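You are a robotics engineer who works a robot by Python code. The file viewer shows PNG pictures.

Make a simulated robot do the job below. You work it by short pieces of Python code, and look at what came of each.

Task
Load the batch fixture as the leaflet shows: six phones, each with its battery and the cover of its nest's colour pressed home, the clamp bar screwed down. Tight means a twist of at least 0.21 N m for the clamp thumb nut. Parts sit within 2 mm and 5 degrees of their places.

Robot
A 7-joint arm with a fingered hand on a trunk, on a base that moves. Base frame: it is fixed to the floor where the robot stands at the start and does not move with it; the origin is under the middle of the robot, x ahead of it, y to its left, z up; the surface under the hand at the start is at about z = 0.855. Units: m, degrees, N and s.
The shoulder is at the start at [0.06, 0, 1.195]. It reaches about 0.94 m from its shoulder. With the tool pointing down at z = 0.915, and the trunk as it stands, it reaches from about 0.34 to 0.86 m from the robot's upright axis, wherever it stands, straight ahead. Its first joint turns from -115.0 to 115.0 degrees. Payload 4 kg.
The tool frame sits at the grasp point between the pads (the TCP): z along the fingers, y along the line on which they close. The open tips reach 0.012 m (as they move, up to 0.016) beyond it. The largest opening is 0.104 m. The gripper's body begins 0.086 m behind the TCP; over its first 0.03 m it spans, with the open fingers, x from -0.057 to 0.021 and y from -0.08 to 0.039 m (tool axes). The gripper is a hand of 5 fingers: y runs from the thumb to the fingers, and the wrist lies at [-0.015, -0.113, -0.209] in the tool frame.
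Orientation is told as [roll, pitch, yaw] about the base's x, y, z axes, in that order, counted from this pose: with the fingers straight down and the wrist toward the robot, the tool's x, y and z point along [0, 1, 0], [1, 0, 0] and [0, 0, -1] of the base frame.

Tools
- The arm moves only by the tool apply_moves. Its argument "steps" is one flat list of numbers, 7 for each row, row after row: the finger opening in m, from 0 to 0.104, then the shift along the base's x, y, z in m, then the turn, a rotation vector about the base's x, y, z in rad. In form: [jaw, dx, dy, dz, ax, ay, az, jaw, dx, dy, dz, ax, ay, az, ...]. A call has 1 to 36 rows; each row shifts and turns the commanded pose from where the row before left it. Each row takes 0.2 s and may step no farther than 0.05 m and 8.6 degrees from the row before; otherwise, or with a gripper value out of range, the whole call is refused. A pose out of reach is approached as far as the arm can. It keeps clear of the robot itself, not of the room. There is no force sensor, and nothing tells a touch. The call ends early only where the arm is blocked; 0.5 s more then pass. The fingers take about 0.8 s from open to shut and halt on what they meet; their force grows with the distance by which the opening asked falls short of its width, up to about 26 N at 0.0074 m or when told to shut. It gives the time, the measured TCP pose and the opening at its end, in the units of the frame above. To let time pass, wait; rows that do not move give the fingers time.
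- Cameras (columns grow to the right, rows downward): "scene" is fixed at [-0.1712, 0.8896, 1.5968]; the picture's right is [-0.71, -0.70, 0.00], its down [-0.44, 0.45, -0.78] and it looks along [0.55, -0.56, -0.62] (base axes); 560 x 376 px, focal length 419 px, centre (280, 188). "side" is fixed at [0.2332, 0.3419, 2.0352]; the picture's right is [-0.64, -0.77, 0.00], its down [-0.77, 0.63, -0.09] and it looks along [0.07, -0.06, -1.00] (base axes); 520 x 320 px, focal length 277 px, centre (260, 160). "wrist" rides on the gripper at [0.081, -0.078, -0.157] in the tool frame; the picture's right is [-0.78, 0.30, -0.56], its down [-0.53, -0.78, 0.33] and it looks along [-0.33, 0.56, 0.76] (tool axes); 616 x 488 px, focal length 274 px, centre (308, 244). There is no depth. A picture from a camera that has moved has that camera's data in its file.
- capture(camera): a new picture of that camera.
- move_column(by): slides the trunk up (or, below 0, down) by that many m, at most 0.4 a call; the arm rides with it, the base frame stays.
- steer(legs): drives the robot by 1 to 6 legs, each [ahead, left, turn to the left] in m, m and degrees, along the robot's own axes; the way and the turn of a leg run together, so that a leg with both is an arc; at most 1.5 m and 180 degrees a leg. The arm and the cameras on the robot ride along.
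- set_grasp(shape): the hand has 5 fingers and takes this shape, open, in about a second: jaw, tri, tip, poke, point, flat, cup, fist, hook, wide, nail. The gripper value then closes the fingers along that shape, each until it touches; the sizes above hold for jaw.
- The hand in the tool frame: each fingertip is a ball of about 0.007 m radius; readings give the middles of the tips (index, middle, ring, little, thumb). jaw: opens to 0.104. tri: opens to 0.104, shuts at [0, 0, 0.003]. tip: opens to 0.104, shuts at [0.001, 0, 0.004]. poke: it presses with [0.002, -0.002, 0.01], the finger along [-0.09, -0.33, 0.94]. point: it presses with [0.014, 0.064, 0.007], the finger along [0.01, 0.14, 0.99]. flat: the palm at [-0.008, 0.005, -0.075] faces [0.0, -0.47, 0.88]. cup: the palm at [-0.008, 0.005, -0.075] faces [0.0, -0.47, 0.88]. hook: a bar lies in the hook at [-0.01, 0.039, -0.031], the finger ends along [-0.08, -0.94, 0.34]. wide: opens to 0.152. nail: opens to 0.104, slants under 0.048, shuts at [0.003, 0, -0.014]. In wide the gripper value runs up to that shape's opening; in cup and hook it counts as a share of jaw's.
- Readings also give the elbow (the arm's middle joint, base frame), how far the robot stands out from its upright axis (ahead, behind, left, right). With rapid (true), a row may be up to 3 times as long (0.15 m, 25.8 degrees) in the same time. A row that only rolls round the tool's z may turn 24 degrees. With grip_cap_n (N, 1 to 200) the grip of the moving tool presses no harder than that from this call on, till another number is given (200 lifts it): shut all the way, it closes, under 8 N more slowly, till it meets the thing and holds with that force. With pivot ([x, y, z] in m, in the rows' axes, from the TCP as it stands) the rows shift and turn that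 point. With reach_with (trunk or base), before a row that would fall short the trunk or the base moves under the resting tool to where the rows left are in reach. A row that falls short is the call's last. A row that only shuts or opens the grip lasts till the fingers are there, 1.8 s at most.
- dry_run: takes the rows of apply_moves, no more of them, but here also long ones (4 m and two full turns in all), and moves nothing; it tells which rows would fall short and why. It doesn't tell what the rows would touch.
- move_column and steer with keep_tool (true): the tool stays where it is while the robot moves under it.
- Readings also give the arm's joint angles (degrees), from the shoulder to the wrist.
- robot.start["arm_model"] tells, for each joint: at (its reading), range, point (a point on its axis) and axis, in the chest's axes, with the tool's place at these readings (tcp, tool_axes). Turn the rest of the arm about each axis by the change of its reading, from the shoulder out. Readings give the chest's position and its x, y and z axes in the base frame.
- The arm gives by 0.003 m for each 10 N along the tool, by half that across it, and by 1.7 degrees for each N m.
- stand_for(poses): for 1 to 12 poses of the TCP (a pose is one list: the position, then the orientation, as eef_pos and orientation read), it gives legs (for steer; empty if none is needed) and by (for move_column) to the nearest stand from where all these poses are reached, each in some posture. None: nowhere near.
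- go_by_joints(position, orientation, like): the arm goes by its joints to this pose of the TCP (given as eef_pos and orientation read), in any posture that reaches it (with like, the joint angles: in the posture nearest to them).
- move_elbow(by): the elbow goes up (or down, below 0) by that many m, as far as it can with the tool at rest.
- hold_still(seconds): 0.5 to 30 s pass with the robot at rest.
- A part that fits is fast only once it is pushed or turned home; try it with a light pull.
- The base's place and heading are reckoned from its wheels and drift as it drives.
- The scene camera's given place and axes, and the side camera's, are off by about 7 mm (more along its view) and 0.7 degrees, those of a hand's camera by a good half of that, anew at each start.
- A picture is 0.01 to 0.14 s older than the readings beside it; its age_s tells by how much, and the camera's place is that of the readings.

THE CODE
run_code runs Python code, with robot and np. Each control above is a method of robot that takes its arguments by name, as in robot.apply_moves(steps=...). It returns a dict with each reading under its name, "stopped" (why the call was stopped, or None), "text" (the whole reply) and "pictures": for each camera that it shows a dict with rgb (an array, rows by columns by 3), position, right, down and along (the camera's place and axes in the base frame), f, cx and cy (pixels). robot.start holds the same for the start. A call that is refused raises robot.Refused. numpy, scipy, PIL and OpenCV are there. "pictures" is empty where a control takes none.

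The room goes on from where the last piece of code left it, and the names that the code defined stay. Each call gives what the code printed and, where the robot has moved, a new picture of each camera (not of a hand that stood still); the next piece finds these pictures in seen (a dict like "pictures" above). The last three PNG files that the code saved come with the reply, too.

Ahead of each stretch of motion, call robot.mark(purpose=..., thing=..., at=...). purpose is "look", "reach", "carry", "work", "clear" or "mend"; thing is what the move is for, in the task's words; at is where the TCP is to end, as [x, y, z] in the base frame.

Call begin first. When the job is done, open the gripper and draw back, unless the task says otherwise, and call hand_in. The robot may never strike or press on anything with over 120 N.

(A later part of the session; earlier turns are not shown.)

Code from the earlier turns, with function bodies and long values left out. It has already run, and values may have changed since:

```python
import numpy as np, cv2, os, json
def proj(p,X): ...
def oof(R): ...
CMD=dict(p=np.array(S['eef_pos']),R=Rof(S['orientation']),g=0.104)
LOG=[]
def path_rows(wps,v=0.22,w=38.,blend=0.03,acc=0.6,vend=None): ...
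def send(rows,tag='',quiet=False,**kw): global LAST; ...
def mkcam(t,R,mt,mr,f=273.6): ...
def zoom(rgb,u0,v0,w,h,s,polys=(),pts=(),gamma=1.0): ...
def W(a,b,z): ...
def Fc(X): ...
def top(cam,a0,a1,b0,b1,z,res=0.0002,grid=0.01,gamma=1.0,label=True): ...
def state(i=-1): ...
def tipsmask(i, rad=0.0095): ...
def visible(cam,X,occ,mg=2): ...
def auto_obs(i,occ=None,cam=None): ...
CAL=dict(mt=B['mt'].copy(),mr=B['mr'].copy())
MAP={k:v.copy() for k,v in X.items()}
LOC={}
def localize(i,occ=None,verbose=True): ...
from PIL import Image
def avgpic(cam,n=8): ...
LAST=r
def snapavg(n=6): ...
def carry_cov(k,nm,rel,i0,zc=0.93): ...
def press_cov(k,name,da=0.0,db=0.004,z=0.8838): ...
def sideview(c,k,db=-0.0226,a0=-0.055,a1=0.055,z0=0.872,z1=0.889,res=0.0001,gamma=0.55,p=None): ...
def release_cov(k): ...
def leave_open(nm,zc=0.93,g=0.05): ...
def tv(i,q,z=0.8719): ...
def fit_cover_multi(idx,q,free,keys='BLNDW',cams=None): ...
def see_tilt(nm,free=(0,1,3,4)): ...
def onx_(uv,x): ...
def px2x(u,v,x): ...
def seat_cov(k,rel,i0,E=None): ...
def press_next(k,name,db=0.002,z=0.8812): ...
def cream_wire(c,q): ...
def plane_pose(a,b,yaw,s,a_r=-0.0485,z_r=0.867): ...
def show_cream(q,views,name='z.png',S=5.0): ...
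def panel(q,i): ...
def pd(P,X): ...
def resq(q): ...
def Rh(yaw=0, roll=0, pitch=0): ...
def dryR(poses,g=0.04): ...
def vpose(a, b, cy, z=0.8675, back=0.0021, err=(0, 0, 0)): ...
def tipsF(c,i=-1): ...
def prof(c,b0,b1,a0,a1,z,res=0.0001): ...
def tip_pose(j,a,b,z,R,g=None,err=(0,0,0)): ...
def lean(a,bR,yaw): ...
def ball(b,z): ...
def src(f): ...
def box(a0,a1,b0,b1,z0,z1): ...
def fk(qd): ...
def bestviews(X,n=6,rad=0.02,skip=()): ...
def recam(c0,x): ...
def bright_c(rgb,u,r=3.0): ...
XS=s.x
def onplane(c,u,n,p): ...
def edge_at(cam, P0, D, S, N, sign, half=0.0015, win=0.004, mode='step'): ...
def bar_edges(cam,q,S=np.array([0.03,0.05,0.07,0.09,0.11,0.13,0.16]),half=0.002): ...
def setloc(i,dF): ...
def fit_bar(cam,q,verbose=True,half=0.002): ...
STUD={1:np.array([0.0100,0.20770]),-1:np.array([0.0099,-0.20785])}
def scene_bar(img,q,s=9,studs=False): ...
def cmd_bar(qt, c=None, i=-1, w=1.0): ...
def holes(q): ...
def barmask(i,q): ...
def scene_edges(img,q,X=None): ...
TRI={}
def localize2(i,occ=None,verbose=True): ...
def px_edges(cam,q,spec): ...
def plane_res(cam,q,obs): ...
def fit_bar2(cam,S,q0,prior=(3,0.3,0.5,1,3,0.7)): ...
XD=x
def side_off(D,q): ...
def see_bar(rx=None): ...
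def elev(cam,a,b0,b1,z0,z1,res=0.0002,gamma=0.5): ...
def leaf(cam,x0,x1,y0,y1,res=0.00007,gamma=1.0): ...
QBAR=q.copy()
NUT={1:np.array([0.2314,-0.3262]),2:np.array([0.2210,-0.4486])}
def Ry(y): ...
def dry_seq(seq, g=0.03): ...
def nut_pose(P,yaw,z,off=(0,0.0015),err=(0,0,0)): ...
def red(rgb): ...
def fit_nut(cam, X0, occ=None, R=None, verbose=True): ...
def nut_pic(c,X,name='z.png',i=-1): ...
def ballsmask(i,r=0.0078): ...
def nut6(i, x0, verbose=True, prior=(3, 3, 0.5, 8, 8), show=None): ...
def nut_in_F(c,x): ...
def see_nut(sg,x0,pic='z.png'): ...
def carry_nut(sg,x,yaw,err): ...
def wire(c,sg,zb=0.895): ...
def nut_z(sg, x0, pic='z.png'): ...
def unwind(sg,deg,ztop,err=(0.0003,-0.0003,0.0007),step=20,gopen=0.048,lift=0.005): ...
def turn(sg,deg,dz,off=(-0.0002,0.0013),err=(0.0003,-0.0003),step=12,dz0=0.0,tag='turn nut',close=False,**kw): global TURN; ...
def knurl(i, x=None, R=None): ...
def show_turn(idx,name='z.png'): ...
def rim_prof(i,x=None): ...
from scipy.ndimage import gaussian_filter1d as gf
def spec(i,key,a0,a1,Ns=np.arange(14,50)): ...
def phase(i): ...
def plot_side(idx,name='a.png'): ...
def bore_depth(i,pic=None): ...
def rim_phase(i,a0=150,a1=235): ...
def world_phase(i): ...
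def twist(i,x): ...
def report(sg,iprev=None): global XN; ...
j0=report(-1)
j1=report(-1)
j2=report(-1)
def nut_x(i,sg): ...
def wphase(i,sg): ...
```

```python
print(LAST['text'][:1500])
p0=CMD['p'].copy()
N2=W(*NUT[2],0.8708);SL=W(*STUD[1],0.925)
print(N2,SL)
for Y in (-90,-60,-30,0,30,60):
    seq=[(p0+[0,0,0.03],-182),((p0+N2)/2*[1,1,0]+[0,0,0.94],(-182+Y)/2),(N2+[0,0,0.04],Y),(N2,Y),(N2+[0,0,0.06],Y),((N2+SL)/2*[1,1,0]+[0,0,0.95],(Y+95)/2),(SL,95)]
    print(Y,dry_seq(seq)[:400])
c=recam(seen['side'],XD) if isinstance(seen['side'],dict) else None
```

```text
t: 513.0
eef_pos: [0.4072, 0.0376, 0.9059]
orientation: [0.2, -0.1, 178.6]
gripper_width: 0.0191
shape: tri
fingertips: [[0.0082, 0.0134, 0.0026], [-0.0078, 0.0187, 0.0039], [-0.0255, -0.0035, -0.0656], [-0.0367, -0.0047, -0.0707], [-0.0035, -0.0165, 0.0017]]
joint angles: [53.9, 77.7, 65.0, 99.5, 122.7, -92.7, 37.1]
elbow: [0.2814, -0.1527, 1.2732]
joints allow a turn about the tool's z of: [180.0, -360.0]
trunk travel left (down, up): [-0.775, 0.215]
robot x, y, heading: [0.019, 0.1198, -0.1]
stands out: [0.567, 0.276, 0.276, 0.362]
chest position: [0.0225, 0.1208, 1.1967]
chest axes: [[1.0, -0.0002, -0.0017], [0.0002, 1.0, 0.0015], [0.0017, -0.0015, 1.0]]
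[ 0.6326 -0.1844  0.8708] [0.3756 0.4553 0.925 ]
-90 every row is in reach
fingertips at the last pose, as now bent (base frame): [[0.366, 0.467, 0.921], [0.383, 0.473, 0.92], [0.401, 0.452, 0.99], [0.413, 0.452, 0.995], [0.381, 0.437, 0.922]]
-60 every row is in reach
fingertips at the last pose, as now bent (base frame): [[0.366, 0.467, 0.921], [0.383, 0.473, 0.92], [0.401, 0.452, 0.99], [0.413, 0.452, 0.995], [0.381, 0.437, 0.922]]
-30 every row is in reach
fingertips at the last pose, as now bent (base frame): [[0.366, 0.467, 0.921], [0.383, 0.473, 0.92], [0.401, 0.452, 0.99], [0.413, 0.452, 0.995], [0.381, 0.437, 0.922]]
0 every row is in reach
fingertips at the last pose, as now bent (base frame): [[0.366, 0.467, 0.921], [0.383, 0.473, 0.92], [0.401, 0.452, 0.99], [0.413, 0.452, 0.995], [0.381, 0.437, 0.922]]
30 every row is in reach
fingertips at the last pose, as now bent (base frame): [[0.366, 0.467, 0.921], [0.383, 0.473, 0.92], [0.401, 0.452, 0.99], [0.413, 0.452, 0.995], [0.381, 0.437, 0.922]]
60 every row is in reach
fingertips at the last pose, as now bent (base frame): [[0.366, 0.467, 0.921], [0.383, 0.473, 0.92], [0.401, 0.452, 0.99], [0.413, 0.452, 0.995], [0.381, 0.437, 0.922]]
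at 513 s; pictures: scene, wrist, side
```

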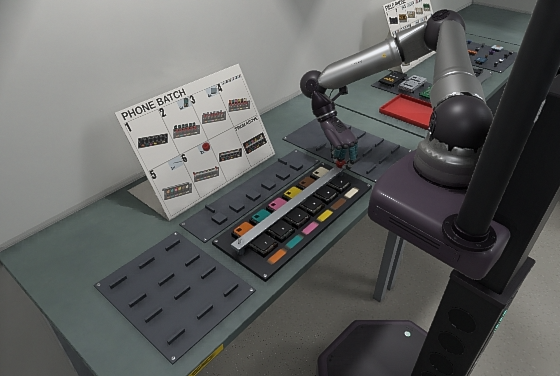

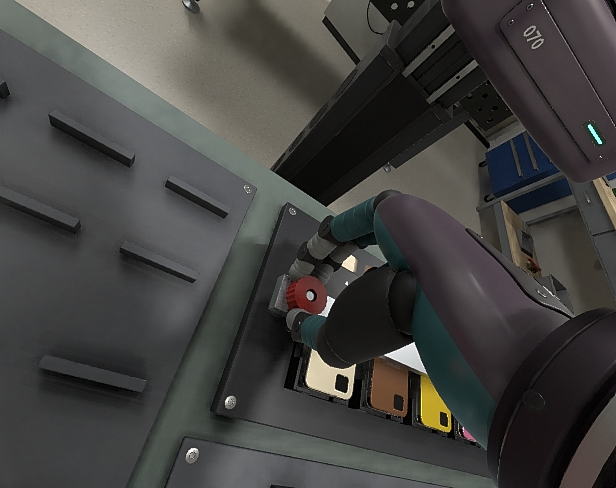

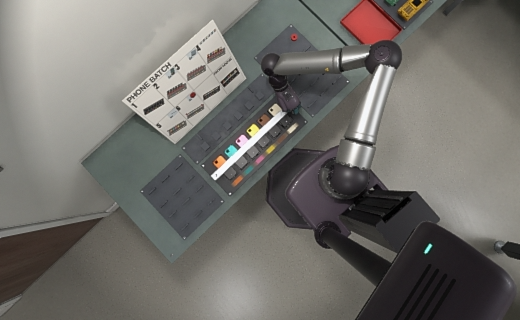

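```python
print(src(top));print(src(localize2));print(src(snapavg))
c=recam(seen['side'],XD)
u=proj(c,W(*NUT[2],0.873))
im1=zoom(c['rgb'],u[0]-40,u[1]-30,80,70,9,gamma=0.7)
im2=cv2.resize(LOG[339]['pic']['rgb'],(int(616*630/488),630))
Image.fromarray(np.hstack([im1[:630],im2[:im1[:630].shape[0]]])).save('z.png')
print(fit_nut(c,W(*NUT[2],0.873)))
```

```text
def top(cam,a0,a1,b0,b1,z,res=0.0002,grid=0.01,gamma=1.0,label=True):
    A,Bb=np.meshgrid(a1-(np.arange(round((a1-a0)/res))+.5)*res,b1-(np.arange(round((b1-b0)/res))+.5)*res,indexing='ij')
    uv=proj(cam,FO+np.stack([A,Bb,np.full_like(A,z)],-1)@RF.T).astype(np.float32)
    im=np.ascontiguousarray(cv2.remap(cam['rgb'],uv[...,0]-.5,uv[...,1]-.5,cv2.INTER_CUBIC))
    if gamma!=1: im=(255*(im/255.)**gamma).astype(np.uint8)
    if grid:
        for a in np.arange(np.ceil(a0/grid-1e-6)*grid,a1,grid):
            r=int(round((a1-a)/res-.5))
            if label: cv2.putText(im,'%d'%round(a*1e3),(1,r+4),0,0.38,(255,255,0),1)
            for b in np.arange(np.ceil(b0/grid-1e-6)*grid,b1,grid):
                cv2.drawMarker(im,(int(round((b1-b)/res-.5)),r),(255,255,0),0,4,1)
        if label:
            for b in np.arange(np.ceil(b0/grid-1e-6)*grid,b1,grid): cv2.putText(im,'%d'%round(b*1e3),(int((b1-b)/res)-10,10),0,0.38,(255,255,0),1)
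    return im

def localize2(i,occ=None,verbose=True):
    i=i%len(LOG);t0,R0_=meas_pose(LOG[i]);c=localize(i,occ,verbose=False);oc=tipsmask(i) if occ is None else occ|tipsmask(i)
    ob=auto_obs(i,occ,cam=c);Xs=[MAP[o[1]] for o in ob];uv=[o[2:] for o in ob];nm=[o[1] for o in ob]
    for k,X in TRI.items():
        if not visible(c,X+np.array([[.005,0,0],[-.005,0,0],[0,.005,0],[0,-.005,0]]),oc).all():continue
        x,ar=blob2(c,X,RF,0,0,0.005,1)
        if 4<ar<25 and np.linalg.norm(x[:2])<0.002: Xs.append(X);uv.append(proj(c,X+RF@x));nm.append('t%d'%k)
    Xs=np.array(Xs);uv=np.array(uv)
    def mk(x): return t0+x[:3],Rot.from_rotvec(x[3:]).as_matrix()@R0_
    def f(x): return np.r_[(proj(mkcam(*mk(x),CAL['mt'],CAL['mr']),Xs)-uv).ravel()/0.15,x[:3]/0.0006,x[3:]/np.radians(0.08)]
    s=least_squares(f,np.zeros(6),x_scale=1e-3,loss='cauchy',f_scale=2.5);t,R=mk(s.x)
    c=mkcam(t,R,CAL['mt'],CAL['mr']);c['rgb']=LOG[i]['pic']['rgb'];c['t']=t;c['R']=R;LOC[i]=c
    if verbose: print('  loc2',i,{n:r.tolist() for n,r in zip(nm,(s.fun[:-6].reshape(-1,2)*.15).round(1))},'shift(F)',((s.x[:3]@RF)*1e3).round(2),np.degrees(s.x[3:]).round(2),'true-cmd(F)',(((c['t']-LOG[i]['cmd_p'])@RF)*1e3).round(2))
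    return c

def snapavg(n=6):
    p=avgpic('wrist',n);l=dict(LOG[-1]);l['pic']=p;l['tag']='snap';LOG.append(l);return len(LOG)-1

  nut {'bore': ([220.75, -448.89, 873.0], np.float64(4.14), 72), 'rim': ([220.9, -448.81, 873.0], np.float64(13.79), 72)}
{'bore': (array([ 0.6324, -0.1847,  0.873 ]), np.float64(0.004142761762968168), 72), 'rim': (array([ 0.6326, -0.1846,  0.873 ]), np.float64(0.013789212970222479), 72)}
at 513 s; pictures: z.png
```

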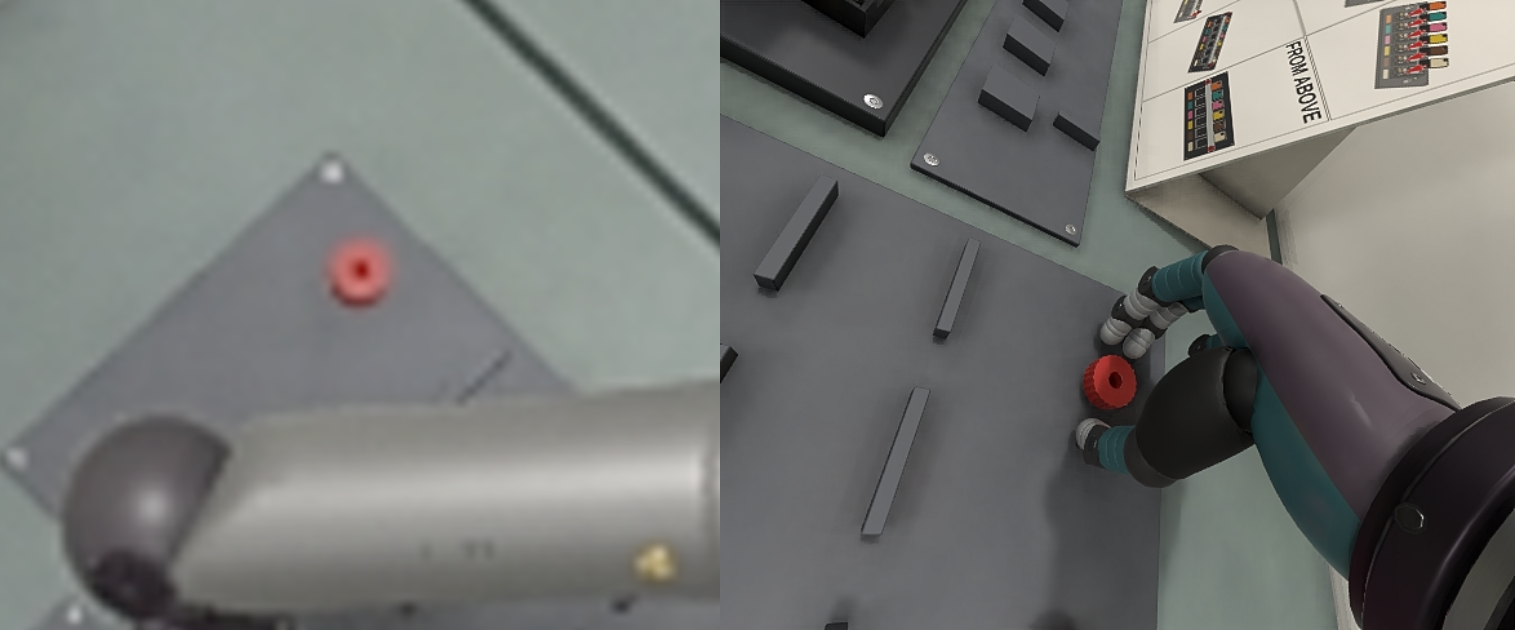

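```python
p0=CMD['p'].copy();Rc=CMD['R'].copy()
robot.mark(purpose='clear',thing='first thumb nut',at=list(p0+[0,0,0.025]))
send([[0.036,0,0,0,0,0,0]],'let go of nut 1');state()
t,Rn=nut_pose(NUT[2],-30,0.8708,err=(0.0003,-0.0003,0.001))
robot.mark(purpose='reach',thing='second thumb nut',at=list(t))
u=(t-p0)*[1,1,0];u/=np.linalg.norm(u)
P=[(p0+[0,0,0.004],Rc,0.046),(p0+[0,0,0.03],Ry(-181),0.046),(np.r_[((p0+t)/2)[:2],0.945],Ry(-105),0.046),(np.r_[t[:2],0.905],Rn,0.044),(t,Rn,0.043)]
rows=path_rows(P,0.22,41,0.018,0.4,0.12);print(len(rows),max(np.degrees(np.linalg.norm(r[4:])) for r in rows))
send(rows,'at nut 2');state()
i=snapavg(6);c=localize(i,verbose=True)
o=fit_nut(c,W(*NUT[2],0.873),occ=tipsmask(i))
print('in tool',(c['R'].T@(o['bore'][0]-c['t'])*1e3).round(2))
nut_pic(c,o['bore'][0])
```

```text
# 401 let go of nut 1 t 514.4 pos [0.4074, 0.0418, 0.9054] ori [-0.1, 0.1, 178.0] w 0.0362 stopped None | cmd [0.4065 0.043  0.9071] [  0.   0. 178.] q [53.9, 77.8, 65.1, 99.6, 123.2, -92.4, 37.6]
  tcp(F) mm [  12.08 -207.25  905.74] ori [-0.15  0.09 83.88] meas-cmd(F) [ 0.53 -1.48 -1.36] w 0.0362 tips [[8.0, 25.0, 4.4], [-8.2, 25.1, 4.1], [-0.2, -26.9, 2.8]]
26 8.054451839955979
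# 402 at nut 2 t 520.8 pos [0.6316, -0.1854, 0.8697] ori [-0.1, 0.1, -30.2] w 0.0429 stopped None | cmd [ 0.631  -0.1833  0.8698] [  0.   0. -30.] q [63.4, 78.4, 54.3, 81.5, 67.7, -34.7, -111.0]
  tcp(F) mm [ 220.31 -449.27  869.63] ori [  -0.15    0.06 -124.34] meas-cmd(F) [ 0.85 -1.81 -0.17] w 0.0429 tips [[8.1, 28.3, 4.0], [-9.0, 28.5, 4.6], [-0.5, -30.3, 2.8]]
no landmarks
  nut {'bore': ([220.77, -448.18, 873.0], np.float64(4.3), 72), 'rim': ([220.8, -448.32, 873.0], np.float64(13.77), 44)}
in tool [ 1.16 -0.24 -3.37]
at 521 s; pictures: scene, wrist, side, z.png
```

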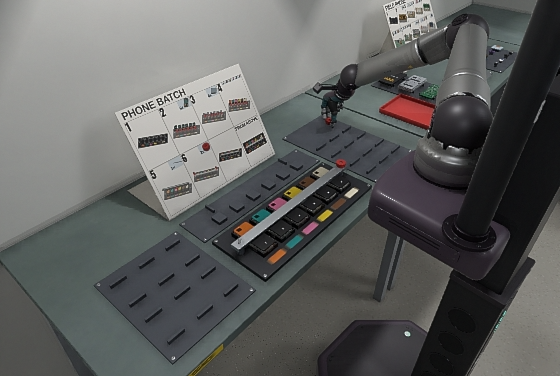

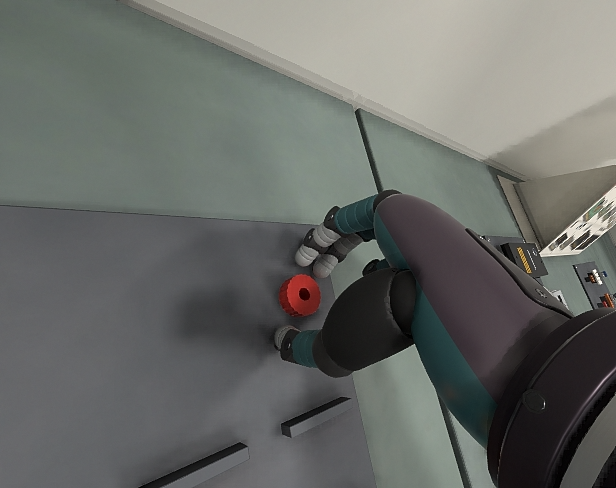

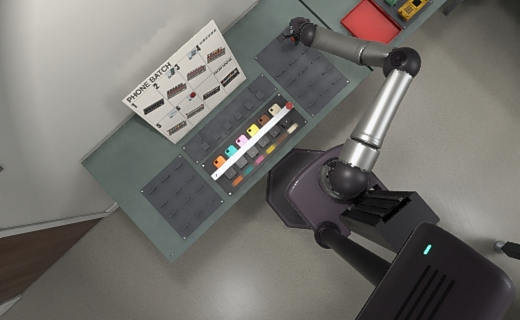

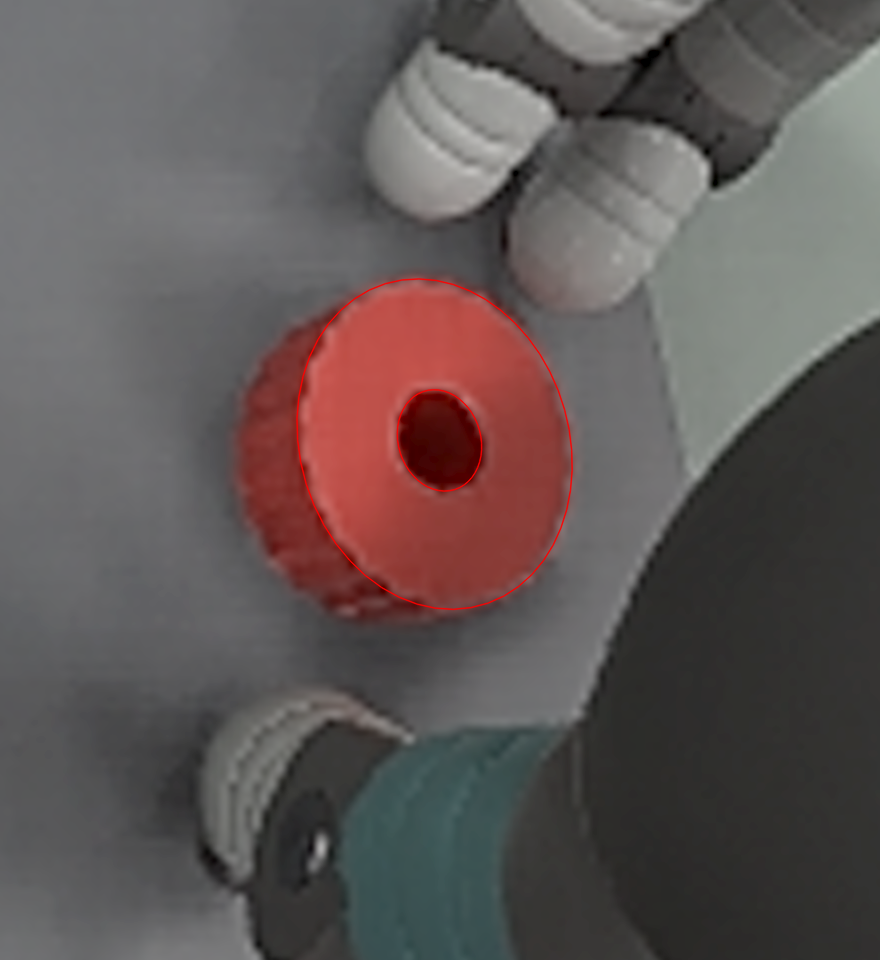

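```python
state(338);state(340);nut6(341,[0,0.0014,-0.003,0,0],prior=(3,3,0.01,8,8))
robot.mark(purpose='reach',thing='second thumb nut',at=list(CMD['p']))
send([[0.034,0,0,0,0,0,0],[0.008,0,0,0,0,0,0]],'grip nut',grip_cap_n=22);state()
i=snapavg(6);sh=[]
XN=nut6(i,[0,0.0014,-0.0035,0,0],prior=(3,3,0.01,8,8),show=sh)
Image.fromarray(np.hstack([zoom(LOG[j]['pic']['rgb'],250,240,100,110,7,gamma=0.7) for j in (341,i)])).save('z.png')
```

```text
tcp(F) mm [ 231.24 -326.87  870.17] ori [ -0.26  -0.29 -14.28] meas-cmd(F) [0.51 0.09 0.37] w 0.0416 tips [[7.7, 28.4, 3.9], [-7.9, 28.9, 3.4], [0.0, -28.7, 3.7]]
  tcp(F) mm [ 231.57 -326.48  869.92] ori [ -0.26  -0.3  -14.28] meas-cmd(F) [0.84 0.47 0.12] w 0.0239 tips [[9.0, 18.1, 2.3], [-9.0, 18.4, 2.8], [1.0, -16.1, 1.7]]
  nut6 341 [-0.22  1.72 -3.    0.77  1.27] {'low': (20, -0.09, 0.11), 'near': (16, -0.05, 0.19), 'bore': (72, -0.03, 0.17), 'far': (13, 0.08, 0.05)}
# 404 grip nut t 522.7 pos [0.6316, -0.1853, 0.8697] ori [-0.1, 0.1, -30.2] w 0.023 stopped None | cmd [ 0.631  -0.1833  0.8698] [  0.   0. -30.] q [63.4, 78.4, 54.3, 81.5, 67.7, -34.7, -111.0]
  tcp(F) mm [ 220.3  -449.16  869.67] ori [  -0.15    0.06 -124.34] meas-cmd(F) [ 0.84 -1.7  -0.13] w 0.023 tips [[9.1, 19.0, 4.0], [-10.0, 18.9, 2.8], [0.4, -14.8, 2.5]]
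  nut6 405 [-0.03  4.19 -3.5   0.32  0.05] {'low': (20, 0.03, 0.07), 'near': (14, 0.01, 0.1), 'bore': (72, 0.08, 0.19), 'far': (12, -0.0, 0.05)}
at 523 s; pictures: scene, wrist, side, z.png
```

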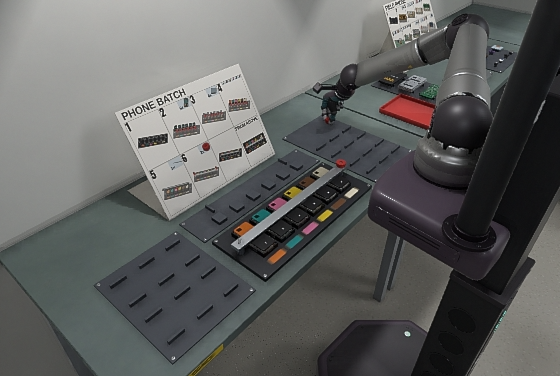

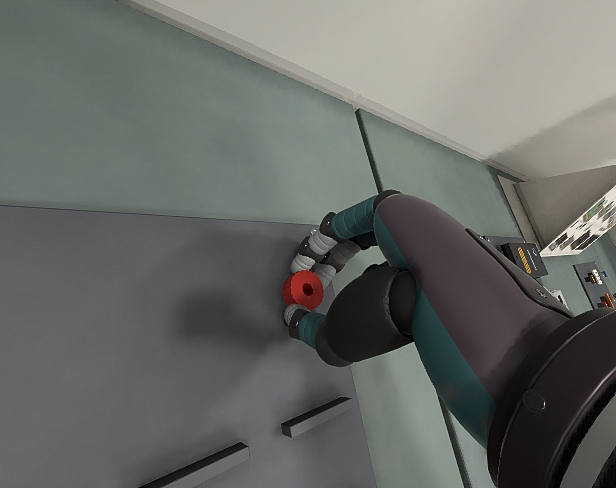

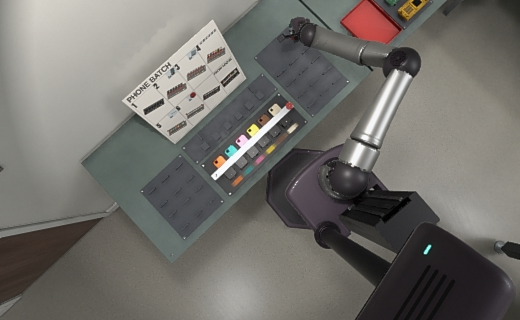

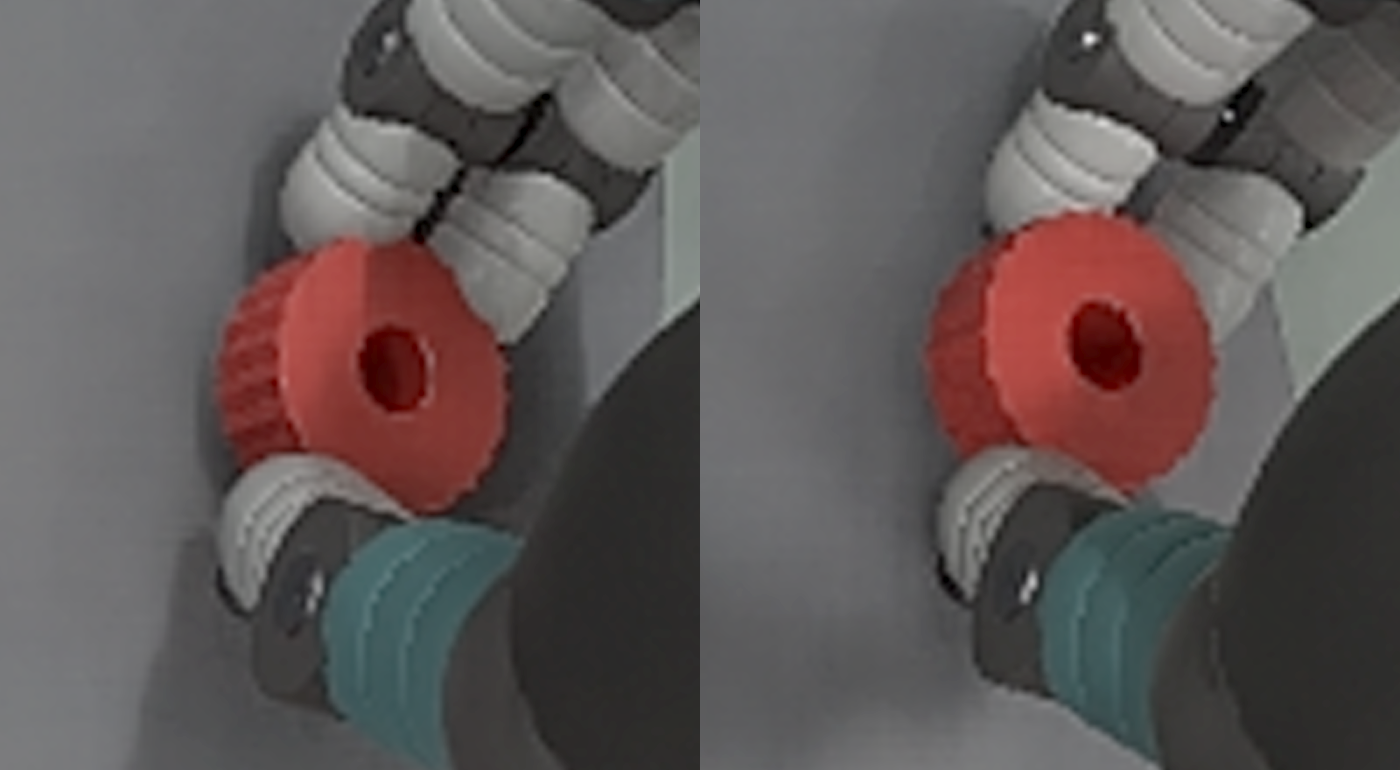

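```python
for j,x0 in ((403,[0.001,-0.0002,-0.0034,0,0]),(405,[0,0.004,-0.0035,0,0]),(339,[0,0.001,-0.003,0,0]),(341,[0,0.0017,-0.003,0,0]),(343,[0,0.0017,-0.003,0,0])):
    nut6(j,x0,prior=(3,3,0.01,8,8));nut6(j,x0,prior=(5,5,5,8,8));nut6(j,x0,prior=(5,5,5,0.05,0.05))
for j in range(3):
    r=robot.capture(camera='wrist');print(np.round(np.array(r['fingertips'])[[0,1,4]]*1e3,1).tolist() if 'fingertips' in r else r.keys())
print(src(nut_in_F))
```

```text
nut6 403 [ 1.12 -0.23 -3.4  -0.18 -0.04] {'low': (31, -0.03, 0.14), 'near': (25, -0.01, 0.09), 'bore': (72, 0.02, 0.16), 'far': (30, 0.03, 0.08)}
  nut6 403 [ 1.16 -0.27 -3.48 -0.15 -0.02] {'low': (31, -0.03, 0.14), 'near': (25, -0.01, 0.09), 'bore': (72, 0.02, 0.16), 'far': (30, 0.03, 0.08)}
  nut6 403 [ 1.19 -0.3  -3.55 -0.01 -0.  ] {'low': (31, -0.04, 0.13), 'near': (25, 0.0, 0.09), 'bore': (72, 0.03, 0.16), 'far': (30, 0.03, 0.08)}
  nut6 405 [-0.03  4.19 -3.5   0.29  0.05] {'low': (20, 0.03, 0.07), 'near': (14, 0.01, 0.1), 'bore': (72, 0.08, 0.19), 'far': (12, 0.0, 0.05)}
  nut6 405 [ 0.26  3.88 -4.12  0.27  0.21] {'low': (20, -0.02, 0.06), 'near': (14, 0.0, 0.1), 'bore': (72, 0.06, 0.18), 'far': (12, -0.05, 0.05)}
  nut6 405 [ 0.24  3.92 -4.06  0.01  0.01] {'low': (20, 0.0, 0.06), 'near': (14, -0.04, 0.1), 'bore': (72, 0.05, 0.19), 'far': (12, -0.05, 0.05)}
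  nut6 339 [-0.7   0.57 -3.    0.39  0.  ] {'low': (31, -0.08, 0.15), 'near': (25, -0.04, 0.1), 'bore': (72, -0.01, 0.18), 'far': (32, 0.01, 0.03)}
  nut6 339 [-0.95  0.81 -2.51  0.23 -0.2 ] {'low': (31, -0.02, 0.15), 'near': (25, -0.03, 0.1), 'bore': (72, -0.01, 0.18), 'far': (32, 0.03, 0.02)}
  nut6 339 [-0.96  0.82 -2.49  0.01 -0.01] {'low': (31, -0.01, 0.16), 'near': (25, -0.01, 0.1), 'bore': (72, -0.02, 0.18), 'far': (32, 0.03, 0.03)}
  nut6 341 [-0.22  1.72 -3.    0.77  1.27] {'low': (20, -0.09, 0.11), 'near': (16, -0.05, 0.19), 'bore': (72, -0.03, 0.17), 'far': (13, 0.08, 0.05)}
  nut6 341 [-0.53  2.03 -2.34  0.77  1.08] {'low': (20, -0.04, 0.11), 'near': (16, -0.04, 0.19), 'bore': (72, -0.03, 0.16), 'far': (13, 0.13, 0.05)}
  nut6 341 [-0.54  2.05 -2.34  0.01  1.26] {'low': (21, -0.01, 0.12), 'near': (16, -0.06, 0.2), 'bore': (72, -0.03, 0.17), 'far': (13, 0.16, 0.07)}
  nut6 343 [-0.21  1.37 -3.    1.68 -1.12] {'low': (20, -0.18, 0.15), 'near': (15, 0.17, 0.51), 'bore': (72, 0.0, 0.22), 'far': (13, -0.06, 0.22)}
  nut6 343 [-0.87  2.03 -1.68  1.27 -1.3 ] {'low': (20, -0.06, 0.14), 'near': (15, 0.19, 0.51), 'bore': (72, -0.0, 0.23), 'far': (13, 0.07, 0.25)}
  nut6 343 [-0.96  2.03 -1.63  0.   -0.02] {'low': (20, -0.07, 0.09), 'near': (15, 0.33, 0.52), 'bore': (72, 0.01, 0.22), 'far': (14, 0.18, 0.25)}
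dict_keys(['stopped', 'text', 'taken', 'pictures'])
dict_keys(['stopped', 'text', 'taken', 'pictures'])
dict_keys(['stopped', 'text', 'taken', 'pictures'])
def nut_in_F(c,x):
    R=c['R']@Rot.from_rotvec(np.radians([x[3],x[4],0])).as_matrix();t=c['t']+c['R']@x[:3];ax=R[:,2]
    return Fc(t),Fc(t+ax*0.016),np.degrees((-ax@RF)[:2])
at 523 s; pictures: none, as the robot has not moved
```

```python
XN=np.array([0.00025,0.0039,-0.0041,0.2,0.1])
p0=CMD['p'].copy();SL=W(*STUD[1],0.912)
for Ys in (95,130,160,190,215,240):
    base=[(p0+[0,0,0.05],-30),((p0+SL)/2*[1,1,0]+[0,0,0.95],(Ys-30)/2),(SL+[0,0,0.02],Ys),(SL,Ys)]
    t=dry_seq(base);print(Ys,t[:200].split('\n')[0])
    ys=list(np.arange(Ys-30,-380,-30))
    for ye in (-260,-280,-300,-320):
        seq=base+[(SL,y) for y in np.linspace(Ys,ye,5)[1:]]
        try: print('   ',ye,dry_seq(seq)[:200].split('\n')[0])
        except Exception as e: print('   ',ye,'ERR',str(e)[:100])
```

```text
95 every row is in reach
    -260 every row is in reach
    -280 every row is in reach
    -300 every row is in reach
    -320 would fall short: row 8 (row 8: joint 5, 7 at its end (1 is at the shoulder); short by 0.002 m and 21.0 degrees; another posture of the arm reaches the last pose; with reach_with the robot looks for a
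130 every row is in reach
    -260 every row is in reach
    -280 every row is in reach
    -300 every row is in reach
    -320 would fall short: row 8 (row 8: joint 5, 7 at its end (1 is at the shoulder); short by 0.001 m and 21.0 degrees; another posture of the arm reaches the last pose; with reach_with the robot looks for a
160 every row is in reach
    -260 every row is in reach
    -280 every row is in reach
    -300 every row is in reach
    -320 would fall short: row 8 (row 8: joint 5, 7 at its end (1 is at the shoulder); short by 0.002 m and 20.0 degrees; another posture of the arm reaches the last pose; with reach_with the robot looks for a
190 every row is in reach
    -260 every row is in reach
    -280 every row is in reach
    -300 every row is in reach
    -320 would fall short: row 8 (row 8: joint 5, 7 at its end (1 is at the shoulder); short by 0.002 m and 21.0 degrees; another posture of the arm reaches the last pose; with reach_with the robot looks for a
215 every row is in reach
    -260 every row is in reach
    -280 every row is in reach
    -300 every row is in reach
    -320 would fall short: row 8 (row 8: joint 5, 7 at its end (1 is at the shoulder); short by 0.001 m and 21.0 degrees; another posture of the arm reaches the last pose; with reach_with the robot looks for a
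240 every row is in reach
    -260 every row is in reach
    -280 every row is in reach
    -300 every row is in reach
    -320 would fall short: row 8 (row 8: joint 5, 7 at its end (1 is at the shoulder); short by 0.001 m and 20.0 degrees; another posture of the arm reaches the last pose; with reach_with the robot looks for a
at 523 s; pictures: scene, wrist, side
```

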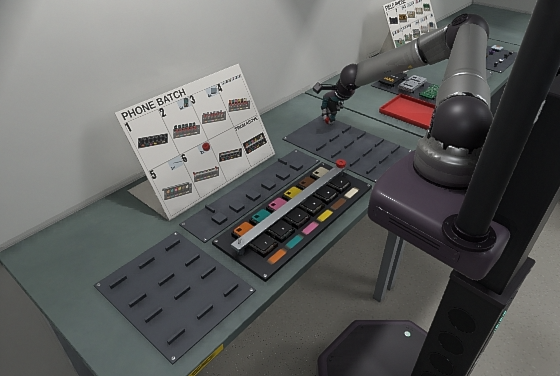

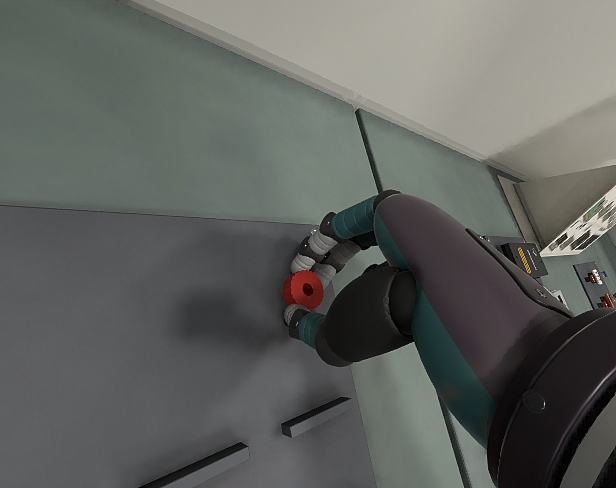

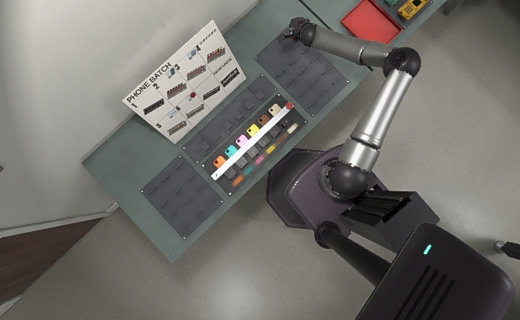

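```python
for Ys in (255,270,285,300):
    base=[(p0+[0,0,0.05],-30),((p0+SL)/2*[1,1,0]+[0,0,0.95],(Ys-30)/2),(SL+[0,0,0.02],Ys),(SL,Ys)]
    t=dry_seq(base);print(Ys,t[:200].split('\n')[0])
print({k:(Fc(v)*1e3).round(0).tolist() for k,v in MAP.items()});print({k:(Fc(v)*1e3).round(0).tolist() for k,v in TRI.items()})
oc=tipsmask(405)
for Ys in (95,130,160,190,215,235,250):
    c=mkcam(W(*STUD[1],0.924),Ry(Ys),CAL['mt'],CAL['mr']);c['rgb']=LOG[405]['pic']['rgb'];v=[]
    for k,X in list(MAP.items())+list(TRI.items()):
        if (X-np.array(c['position']))@np.array(c['along'])<0.02: continue
        u=proj(c,X)
        if 5<u[0]<610 and 5<u[1]<482 and visible(c,X[None],oc).all(): v.append((k,int(np.linalg.norm(X-np.array(c['position']))*1e3)))
    print(Ys,v)
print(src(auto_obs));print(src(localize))
```

```text
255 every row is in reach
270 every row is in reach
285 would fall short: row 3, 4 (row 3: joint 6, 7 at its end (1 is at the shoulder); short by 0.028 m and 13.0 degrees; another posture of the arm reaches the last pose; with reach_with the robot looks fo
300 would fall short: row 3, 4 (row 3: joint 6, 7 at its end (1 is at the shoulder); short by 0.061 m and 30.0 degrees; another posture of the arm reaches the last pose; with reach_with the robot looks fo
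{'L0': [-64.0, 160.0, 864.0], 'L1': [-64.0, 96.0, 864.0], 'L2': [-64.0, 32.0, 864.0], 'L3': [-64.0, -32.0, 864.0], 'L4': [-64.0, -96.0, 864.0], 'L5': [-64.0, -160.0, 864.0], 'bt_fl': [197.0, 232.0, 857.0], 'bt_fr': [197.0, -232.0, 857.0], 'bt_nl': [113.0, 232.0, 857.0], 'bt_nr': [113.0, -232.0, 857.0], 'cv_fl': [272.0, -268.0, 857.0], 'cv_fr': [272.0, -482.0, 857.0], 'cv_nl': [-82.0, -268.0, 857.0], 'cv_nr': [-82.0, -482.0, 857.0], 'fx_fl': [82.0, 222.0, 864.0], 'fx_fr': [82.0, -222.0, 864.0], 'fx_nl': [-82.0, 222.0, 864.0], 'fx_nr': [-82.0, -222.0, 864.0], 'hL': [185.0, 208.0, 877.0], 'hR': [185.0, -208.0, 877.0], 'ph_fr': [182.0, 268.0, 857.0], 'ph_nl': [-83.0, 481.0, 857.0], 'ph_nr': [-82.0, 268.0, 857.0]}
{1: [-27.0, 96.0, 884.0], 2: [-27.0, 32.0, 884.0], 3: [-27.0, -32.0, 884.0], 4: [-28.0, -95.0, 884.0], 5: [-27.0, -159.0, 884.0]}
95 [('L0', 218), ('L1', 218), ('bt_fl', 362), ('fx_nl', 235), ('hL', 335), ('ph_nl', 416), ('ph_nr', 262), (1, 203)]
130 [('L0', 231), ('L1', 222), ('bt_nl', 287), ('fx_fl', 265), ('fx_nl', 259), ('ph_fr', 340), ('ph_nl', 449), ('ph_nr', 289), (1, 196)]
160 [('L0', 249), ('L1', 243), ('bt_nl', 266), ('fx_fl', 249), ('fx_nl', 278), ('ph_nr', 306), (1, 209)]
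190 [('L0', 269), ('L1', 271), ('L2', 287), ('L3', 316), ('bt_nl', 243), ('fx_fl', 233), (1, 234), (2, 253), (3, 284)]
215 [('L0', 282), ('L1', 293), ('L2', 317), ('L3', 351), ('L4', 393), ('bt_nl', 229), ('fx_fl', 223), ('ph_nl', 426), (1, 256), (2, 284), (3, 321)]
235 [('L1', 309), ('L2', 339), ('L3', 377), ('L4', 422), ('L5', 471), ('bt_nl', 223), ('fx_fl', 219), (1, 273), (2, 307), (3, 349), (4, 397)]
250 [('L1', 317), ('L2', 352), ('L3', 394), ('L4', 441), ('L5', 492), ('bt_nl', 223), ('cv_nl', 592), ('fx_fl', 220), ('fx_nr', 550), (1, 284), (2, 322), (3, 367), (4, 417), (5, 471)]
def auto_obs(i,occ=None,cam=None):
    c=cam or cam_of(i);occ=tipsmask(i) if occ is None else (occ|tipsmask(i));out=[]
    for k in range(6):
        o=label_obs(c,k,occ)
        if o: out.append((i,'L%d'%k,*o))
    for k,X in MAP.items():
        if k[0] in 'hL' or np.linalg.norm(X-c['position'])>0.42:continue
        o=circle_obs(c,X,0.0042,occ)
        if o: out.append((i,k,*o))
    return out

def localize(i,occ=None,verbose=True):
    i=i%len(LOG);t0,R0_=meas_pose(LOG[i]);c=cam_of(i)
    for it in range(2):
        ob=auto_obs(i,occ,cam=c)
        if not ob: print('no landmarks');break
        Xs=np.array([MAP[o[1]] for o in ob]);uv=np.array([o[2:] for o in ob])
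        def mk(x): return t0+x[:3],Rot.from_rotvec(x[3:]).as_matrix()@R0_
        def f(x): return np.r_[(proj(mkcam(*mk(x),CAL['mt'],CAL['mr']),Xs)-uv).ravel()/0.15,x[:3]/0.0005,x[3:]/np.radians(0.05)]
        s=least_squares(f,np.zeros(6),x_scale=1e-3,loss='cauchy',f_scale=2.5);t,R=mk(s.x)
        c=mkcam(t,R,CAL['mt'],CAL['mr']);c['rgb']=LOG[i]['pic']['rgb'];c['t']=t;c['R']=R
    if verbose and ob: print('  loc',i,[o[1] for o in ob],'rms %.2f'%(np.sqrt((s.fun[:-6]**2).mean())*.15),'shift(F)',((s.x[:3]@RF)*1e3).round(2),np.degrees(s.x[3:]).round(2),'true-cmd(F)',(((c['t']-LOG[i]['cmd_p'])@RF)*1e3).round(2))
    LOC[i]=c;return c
at 523 s; pictures: scene, wrist, side
```

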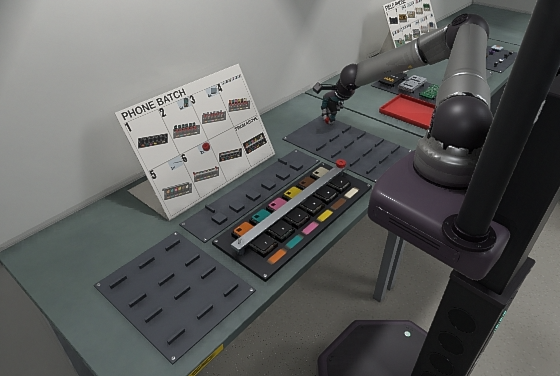

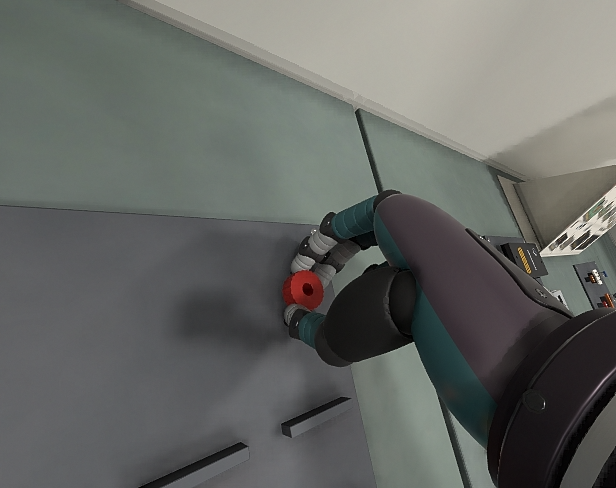

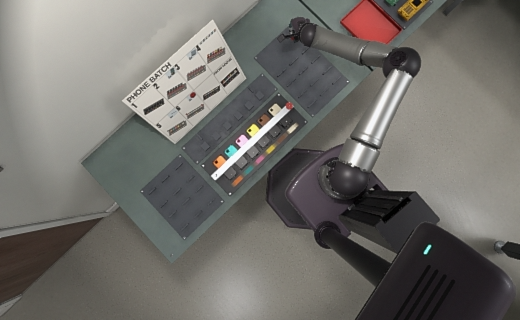

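```python
Ys=240;Rt=Ry(Ys);t=W(STUD[1][0]-0.0003,STUD[1][1],0.9288)-Rt@XN[:3]
c0=CMD['p'].copy();u=(t-c0)*[1,1,0];Ld=np.linalg.norm(u);u/=Ld;g=CMD['g']
def pt(f,z): return np.r_[(c0+u*Ld*f)[:2],z]
P=[(c0+[0,0,0.022],CMD['R'],g),(pt(0.05,0.925),Ry(-18),g),(pt(0.5,0.955),Ry(105),g),(pt(0.98,0.946),Ry(238),g),(t+[0,0,0.009],Rt,g),(t,Rt,g)]
rows=path_rows(P,0.22,58,0.018,0.3,0.12);print(len(rows),max(np.degrees(np.linalg.norm(r[4:])) for r in rows),np.degrees(sum(r[6] for r in rows)))
print(robot.dry_run(steps=[float(x) for r in rows for x in r])['text'][:300])
robot.mark(purpose='carry',thing='second thumb nut',at=list(t-[0,0,0.014]))
send(rows,'nut over stud',rapid=True);state()
i=snapavg(6);c=localize2(i,barmask(i,QBAR));x=nut6(i,XN,prior=(5,5,1,8,8));tp,bt,ln=nut_in_F(c,x)
print('  top z %.2f'%(tp[2]*1e3),'top off',((tp[:2]-STUD[1])*1e3).round(2),'bottom off',((bt-np.r_[STUD[1],0.909])*1e3).round(2),'lean',ln.round(1))
Image.fromarray(zoom(c['rgb'],235,240,120,120,8,gamma=0.7)).save('z.png')
```

```text
31 11.349502563545009 269.9999999999999
every row is in reach
fingertips at the last pose, as now bent (base frame): [[0.377, 0.437, 0.92], [0.36, 0.446, 0.921], [0.36, 0.476, 0.985], [0.351, 0.483, 0.991], [0.386, 0.471, 0.922]]
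# 406 nut over stud t 532.0 pos [0.3793, 0.4569, 0.922] ori [-0.2, 0.0, -120.1] w 0.0215 stopped None | cmd [0.377  0.4588 0.9247] [   0.    0. -120.] q [-23.4, 72.2, 52.1, 74.2, -44.8, 95.7, -159.6]
  tcp(F) mm [ 13.62 209.01 922.6 ] ori [  -0.23   -0.01 -214.18] meas-cmd(F) [ 1.94 -2.06 -2.1 ] w 0.0215 tips [[7.8, 18.0, 3.8], [-8.8, 18.2, 3.3], [1.3, -15.6, 1.6]]
  loc2 407 {'L2': [-0.6, -0.7], 'L3': [-0.2, -0.1], 'L4': [-0.1, -0.1], 'L5': [0.0, 0.1], 'bt_nl': [0.3, 0.1], 'fx_fl': [-0.2, 0.1], 't1': [-0.0, -0.2], 't2': [0.1, -0.1], 't3': [0.3, 0.1], 't4': [0.2, 0.2]} shift(F) [-1.71  0.22  0.6 ] [0.02 0.01 0.07] true-cmd(F) [ 0.23 -1.84 -1.5 ]
  nut6 407 [ 0.81  2.32 -3.81 -0.57  0.25] {'low': (20, -0.0, 0.07), 'near': (15, 0.74, 0.63), 'bore': (72, -0.01, 0.23), 'far': (13, -0.11, 0.12)}
  top z 927.01 top off [ 1.29 -0.85] bottom off [ 1.2  -0.99  2.01] lean [0.3 0.5]
at 532 s; pictures: scene, wrist, side, z.png
```

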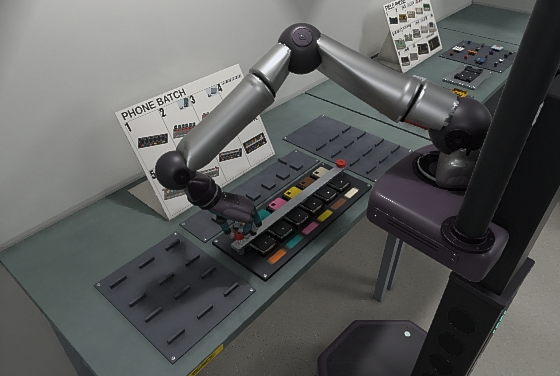

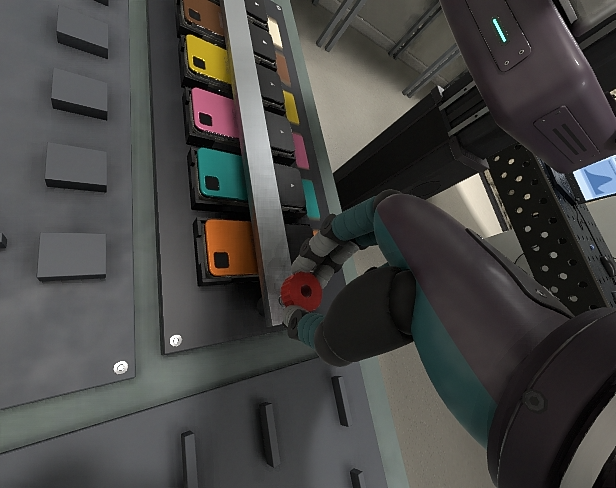

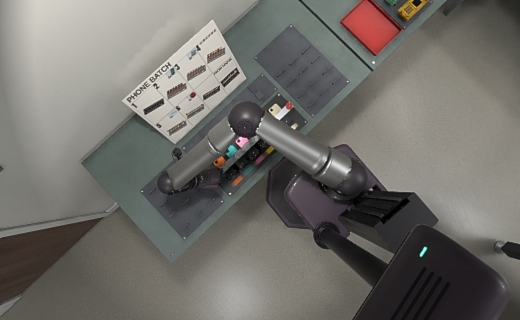

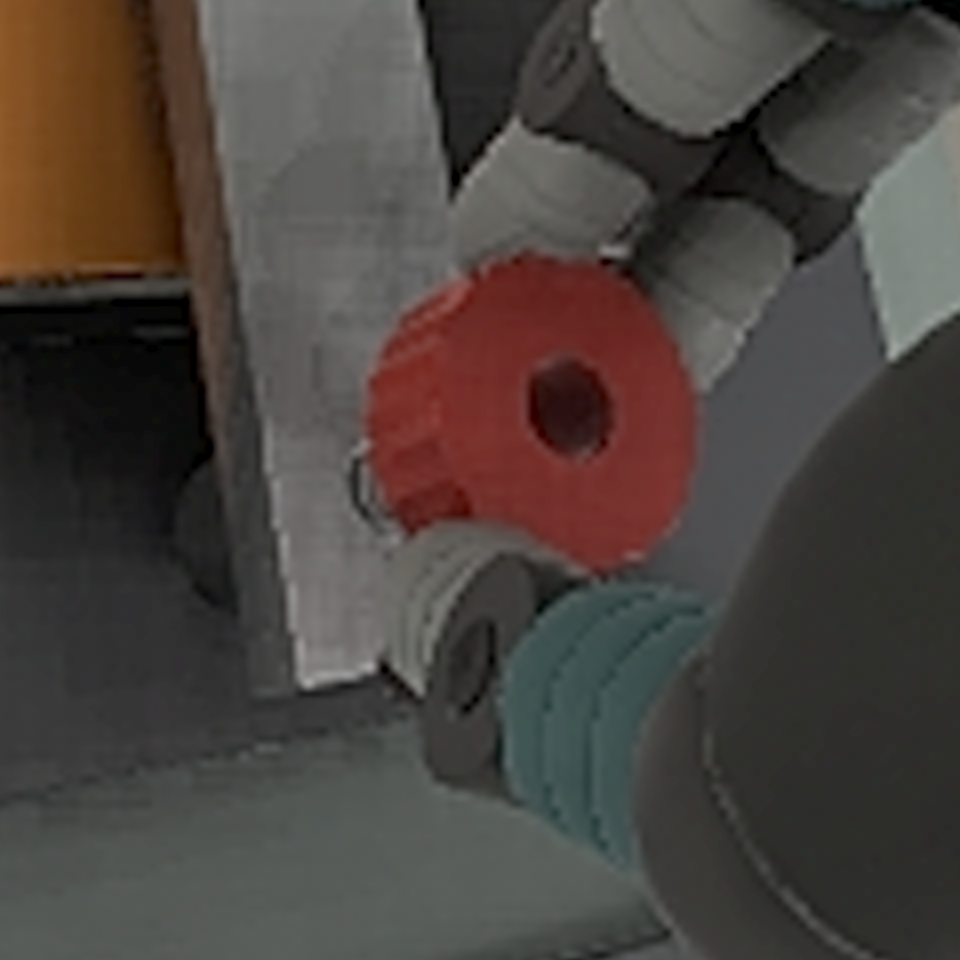

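```python
cs=recam(avgpic('scene',12),XS)
ang=np.linspace(0,2*np.pi,50);U=np.stack([np.cos(ang),np.sin(ang),0*ang],1)
Tn=W(*tp);S0=W(*STUD[1],0.909)
u=proj(cs,S0)
polys=[proj(cs,Tn+U*0.0043),proj(cs,Tn+U*0.014),proj(cs,Tn-[0,0,0.012]+U*0.014),proj(cs,S0+U*0.004),proj(cs,S0-[0,0,0.0143]+U*0.0045)]
a=zoom(cs['rgb'],u[0]-18,u[1]-20,36,36,18,gamma=0.7);b=zoom(cs['rgb'],u[0]-18,u[1]-20,36,36,18,polys=polys,gamma=0.7)
polys=[proj(c,Tn+U*0.0043),proj(c,Tn+U*0.0138),proj(c,Tn-[0,0,0.012]+U*0.0138),proj(c,S0+U*0.004),proj(c,S0-[0,0,0.0143]+U*0.004),proj(c,S0-[0,0,0.0143]+U*0.005)]
d=zoom(c['rgb'],265,258,72,72,9,polys=polys,gamma=0.7)
Image.fromarray(np.hstack([a,b,d])).save('z.png')
for z in (-0.003,-0.0038,-0.0046):
    x_=nut6(i,[0.0008,0.0023,z,0,0],prior=(5,5,0.01,8,8));tp_,bt_,ln_=nut_in_F(c,x_);print(z,((bt_-np.r_[STUD[1],0.909])*1e3).round(2))
```

```text
nut6 407 [ 0.43  2.72 -3.   -0.48  0.14] {'low': (20, 0.06, 0.07), 'near': (15, 0.68, 0.62), 'bore': (72, 0.0, 0.24), 'far': (13, -0.01, 0.12)}
-0.003 [ 0.64 -1.06  1.2 ]
  nut6 407 [ 0.81  2.32 -3.8  -0.56  0.25] {'low': (20, -0.0, 0.07), 'near': (15, 0.74, 0.63), 'bore': (72, -0.01, 0.23), 'far': (13, -0.11, 0.12)}
-0.0038 [ 1.2  -0.99  2.  ]
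  nut6 407 [ 1.19  1.93 -4.6  -0.59  0.21] {'low': (20, -0.05, 0.07), 'near': (14, 0.54, 0.65), 'bore': (72, -0.02, 0.23), 'far': (13, -0.2, 0.12)}
-0.0046 [ 1.73 -0.88  2.79]
at 532 s; pictures: z.png
```

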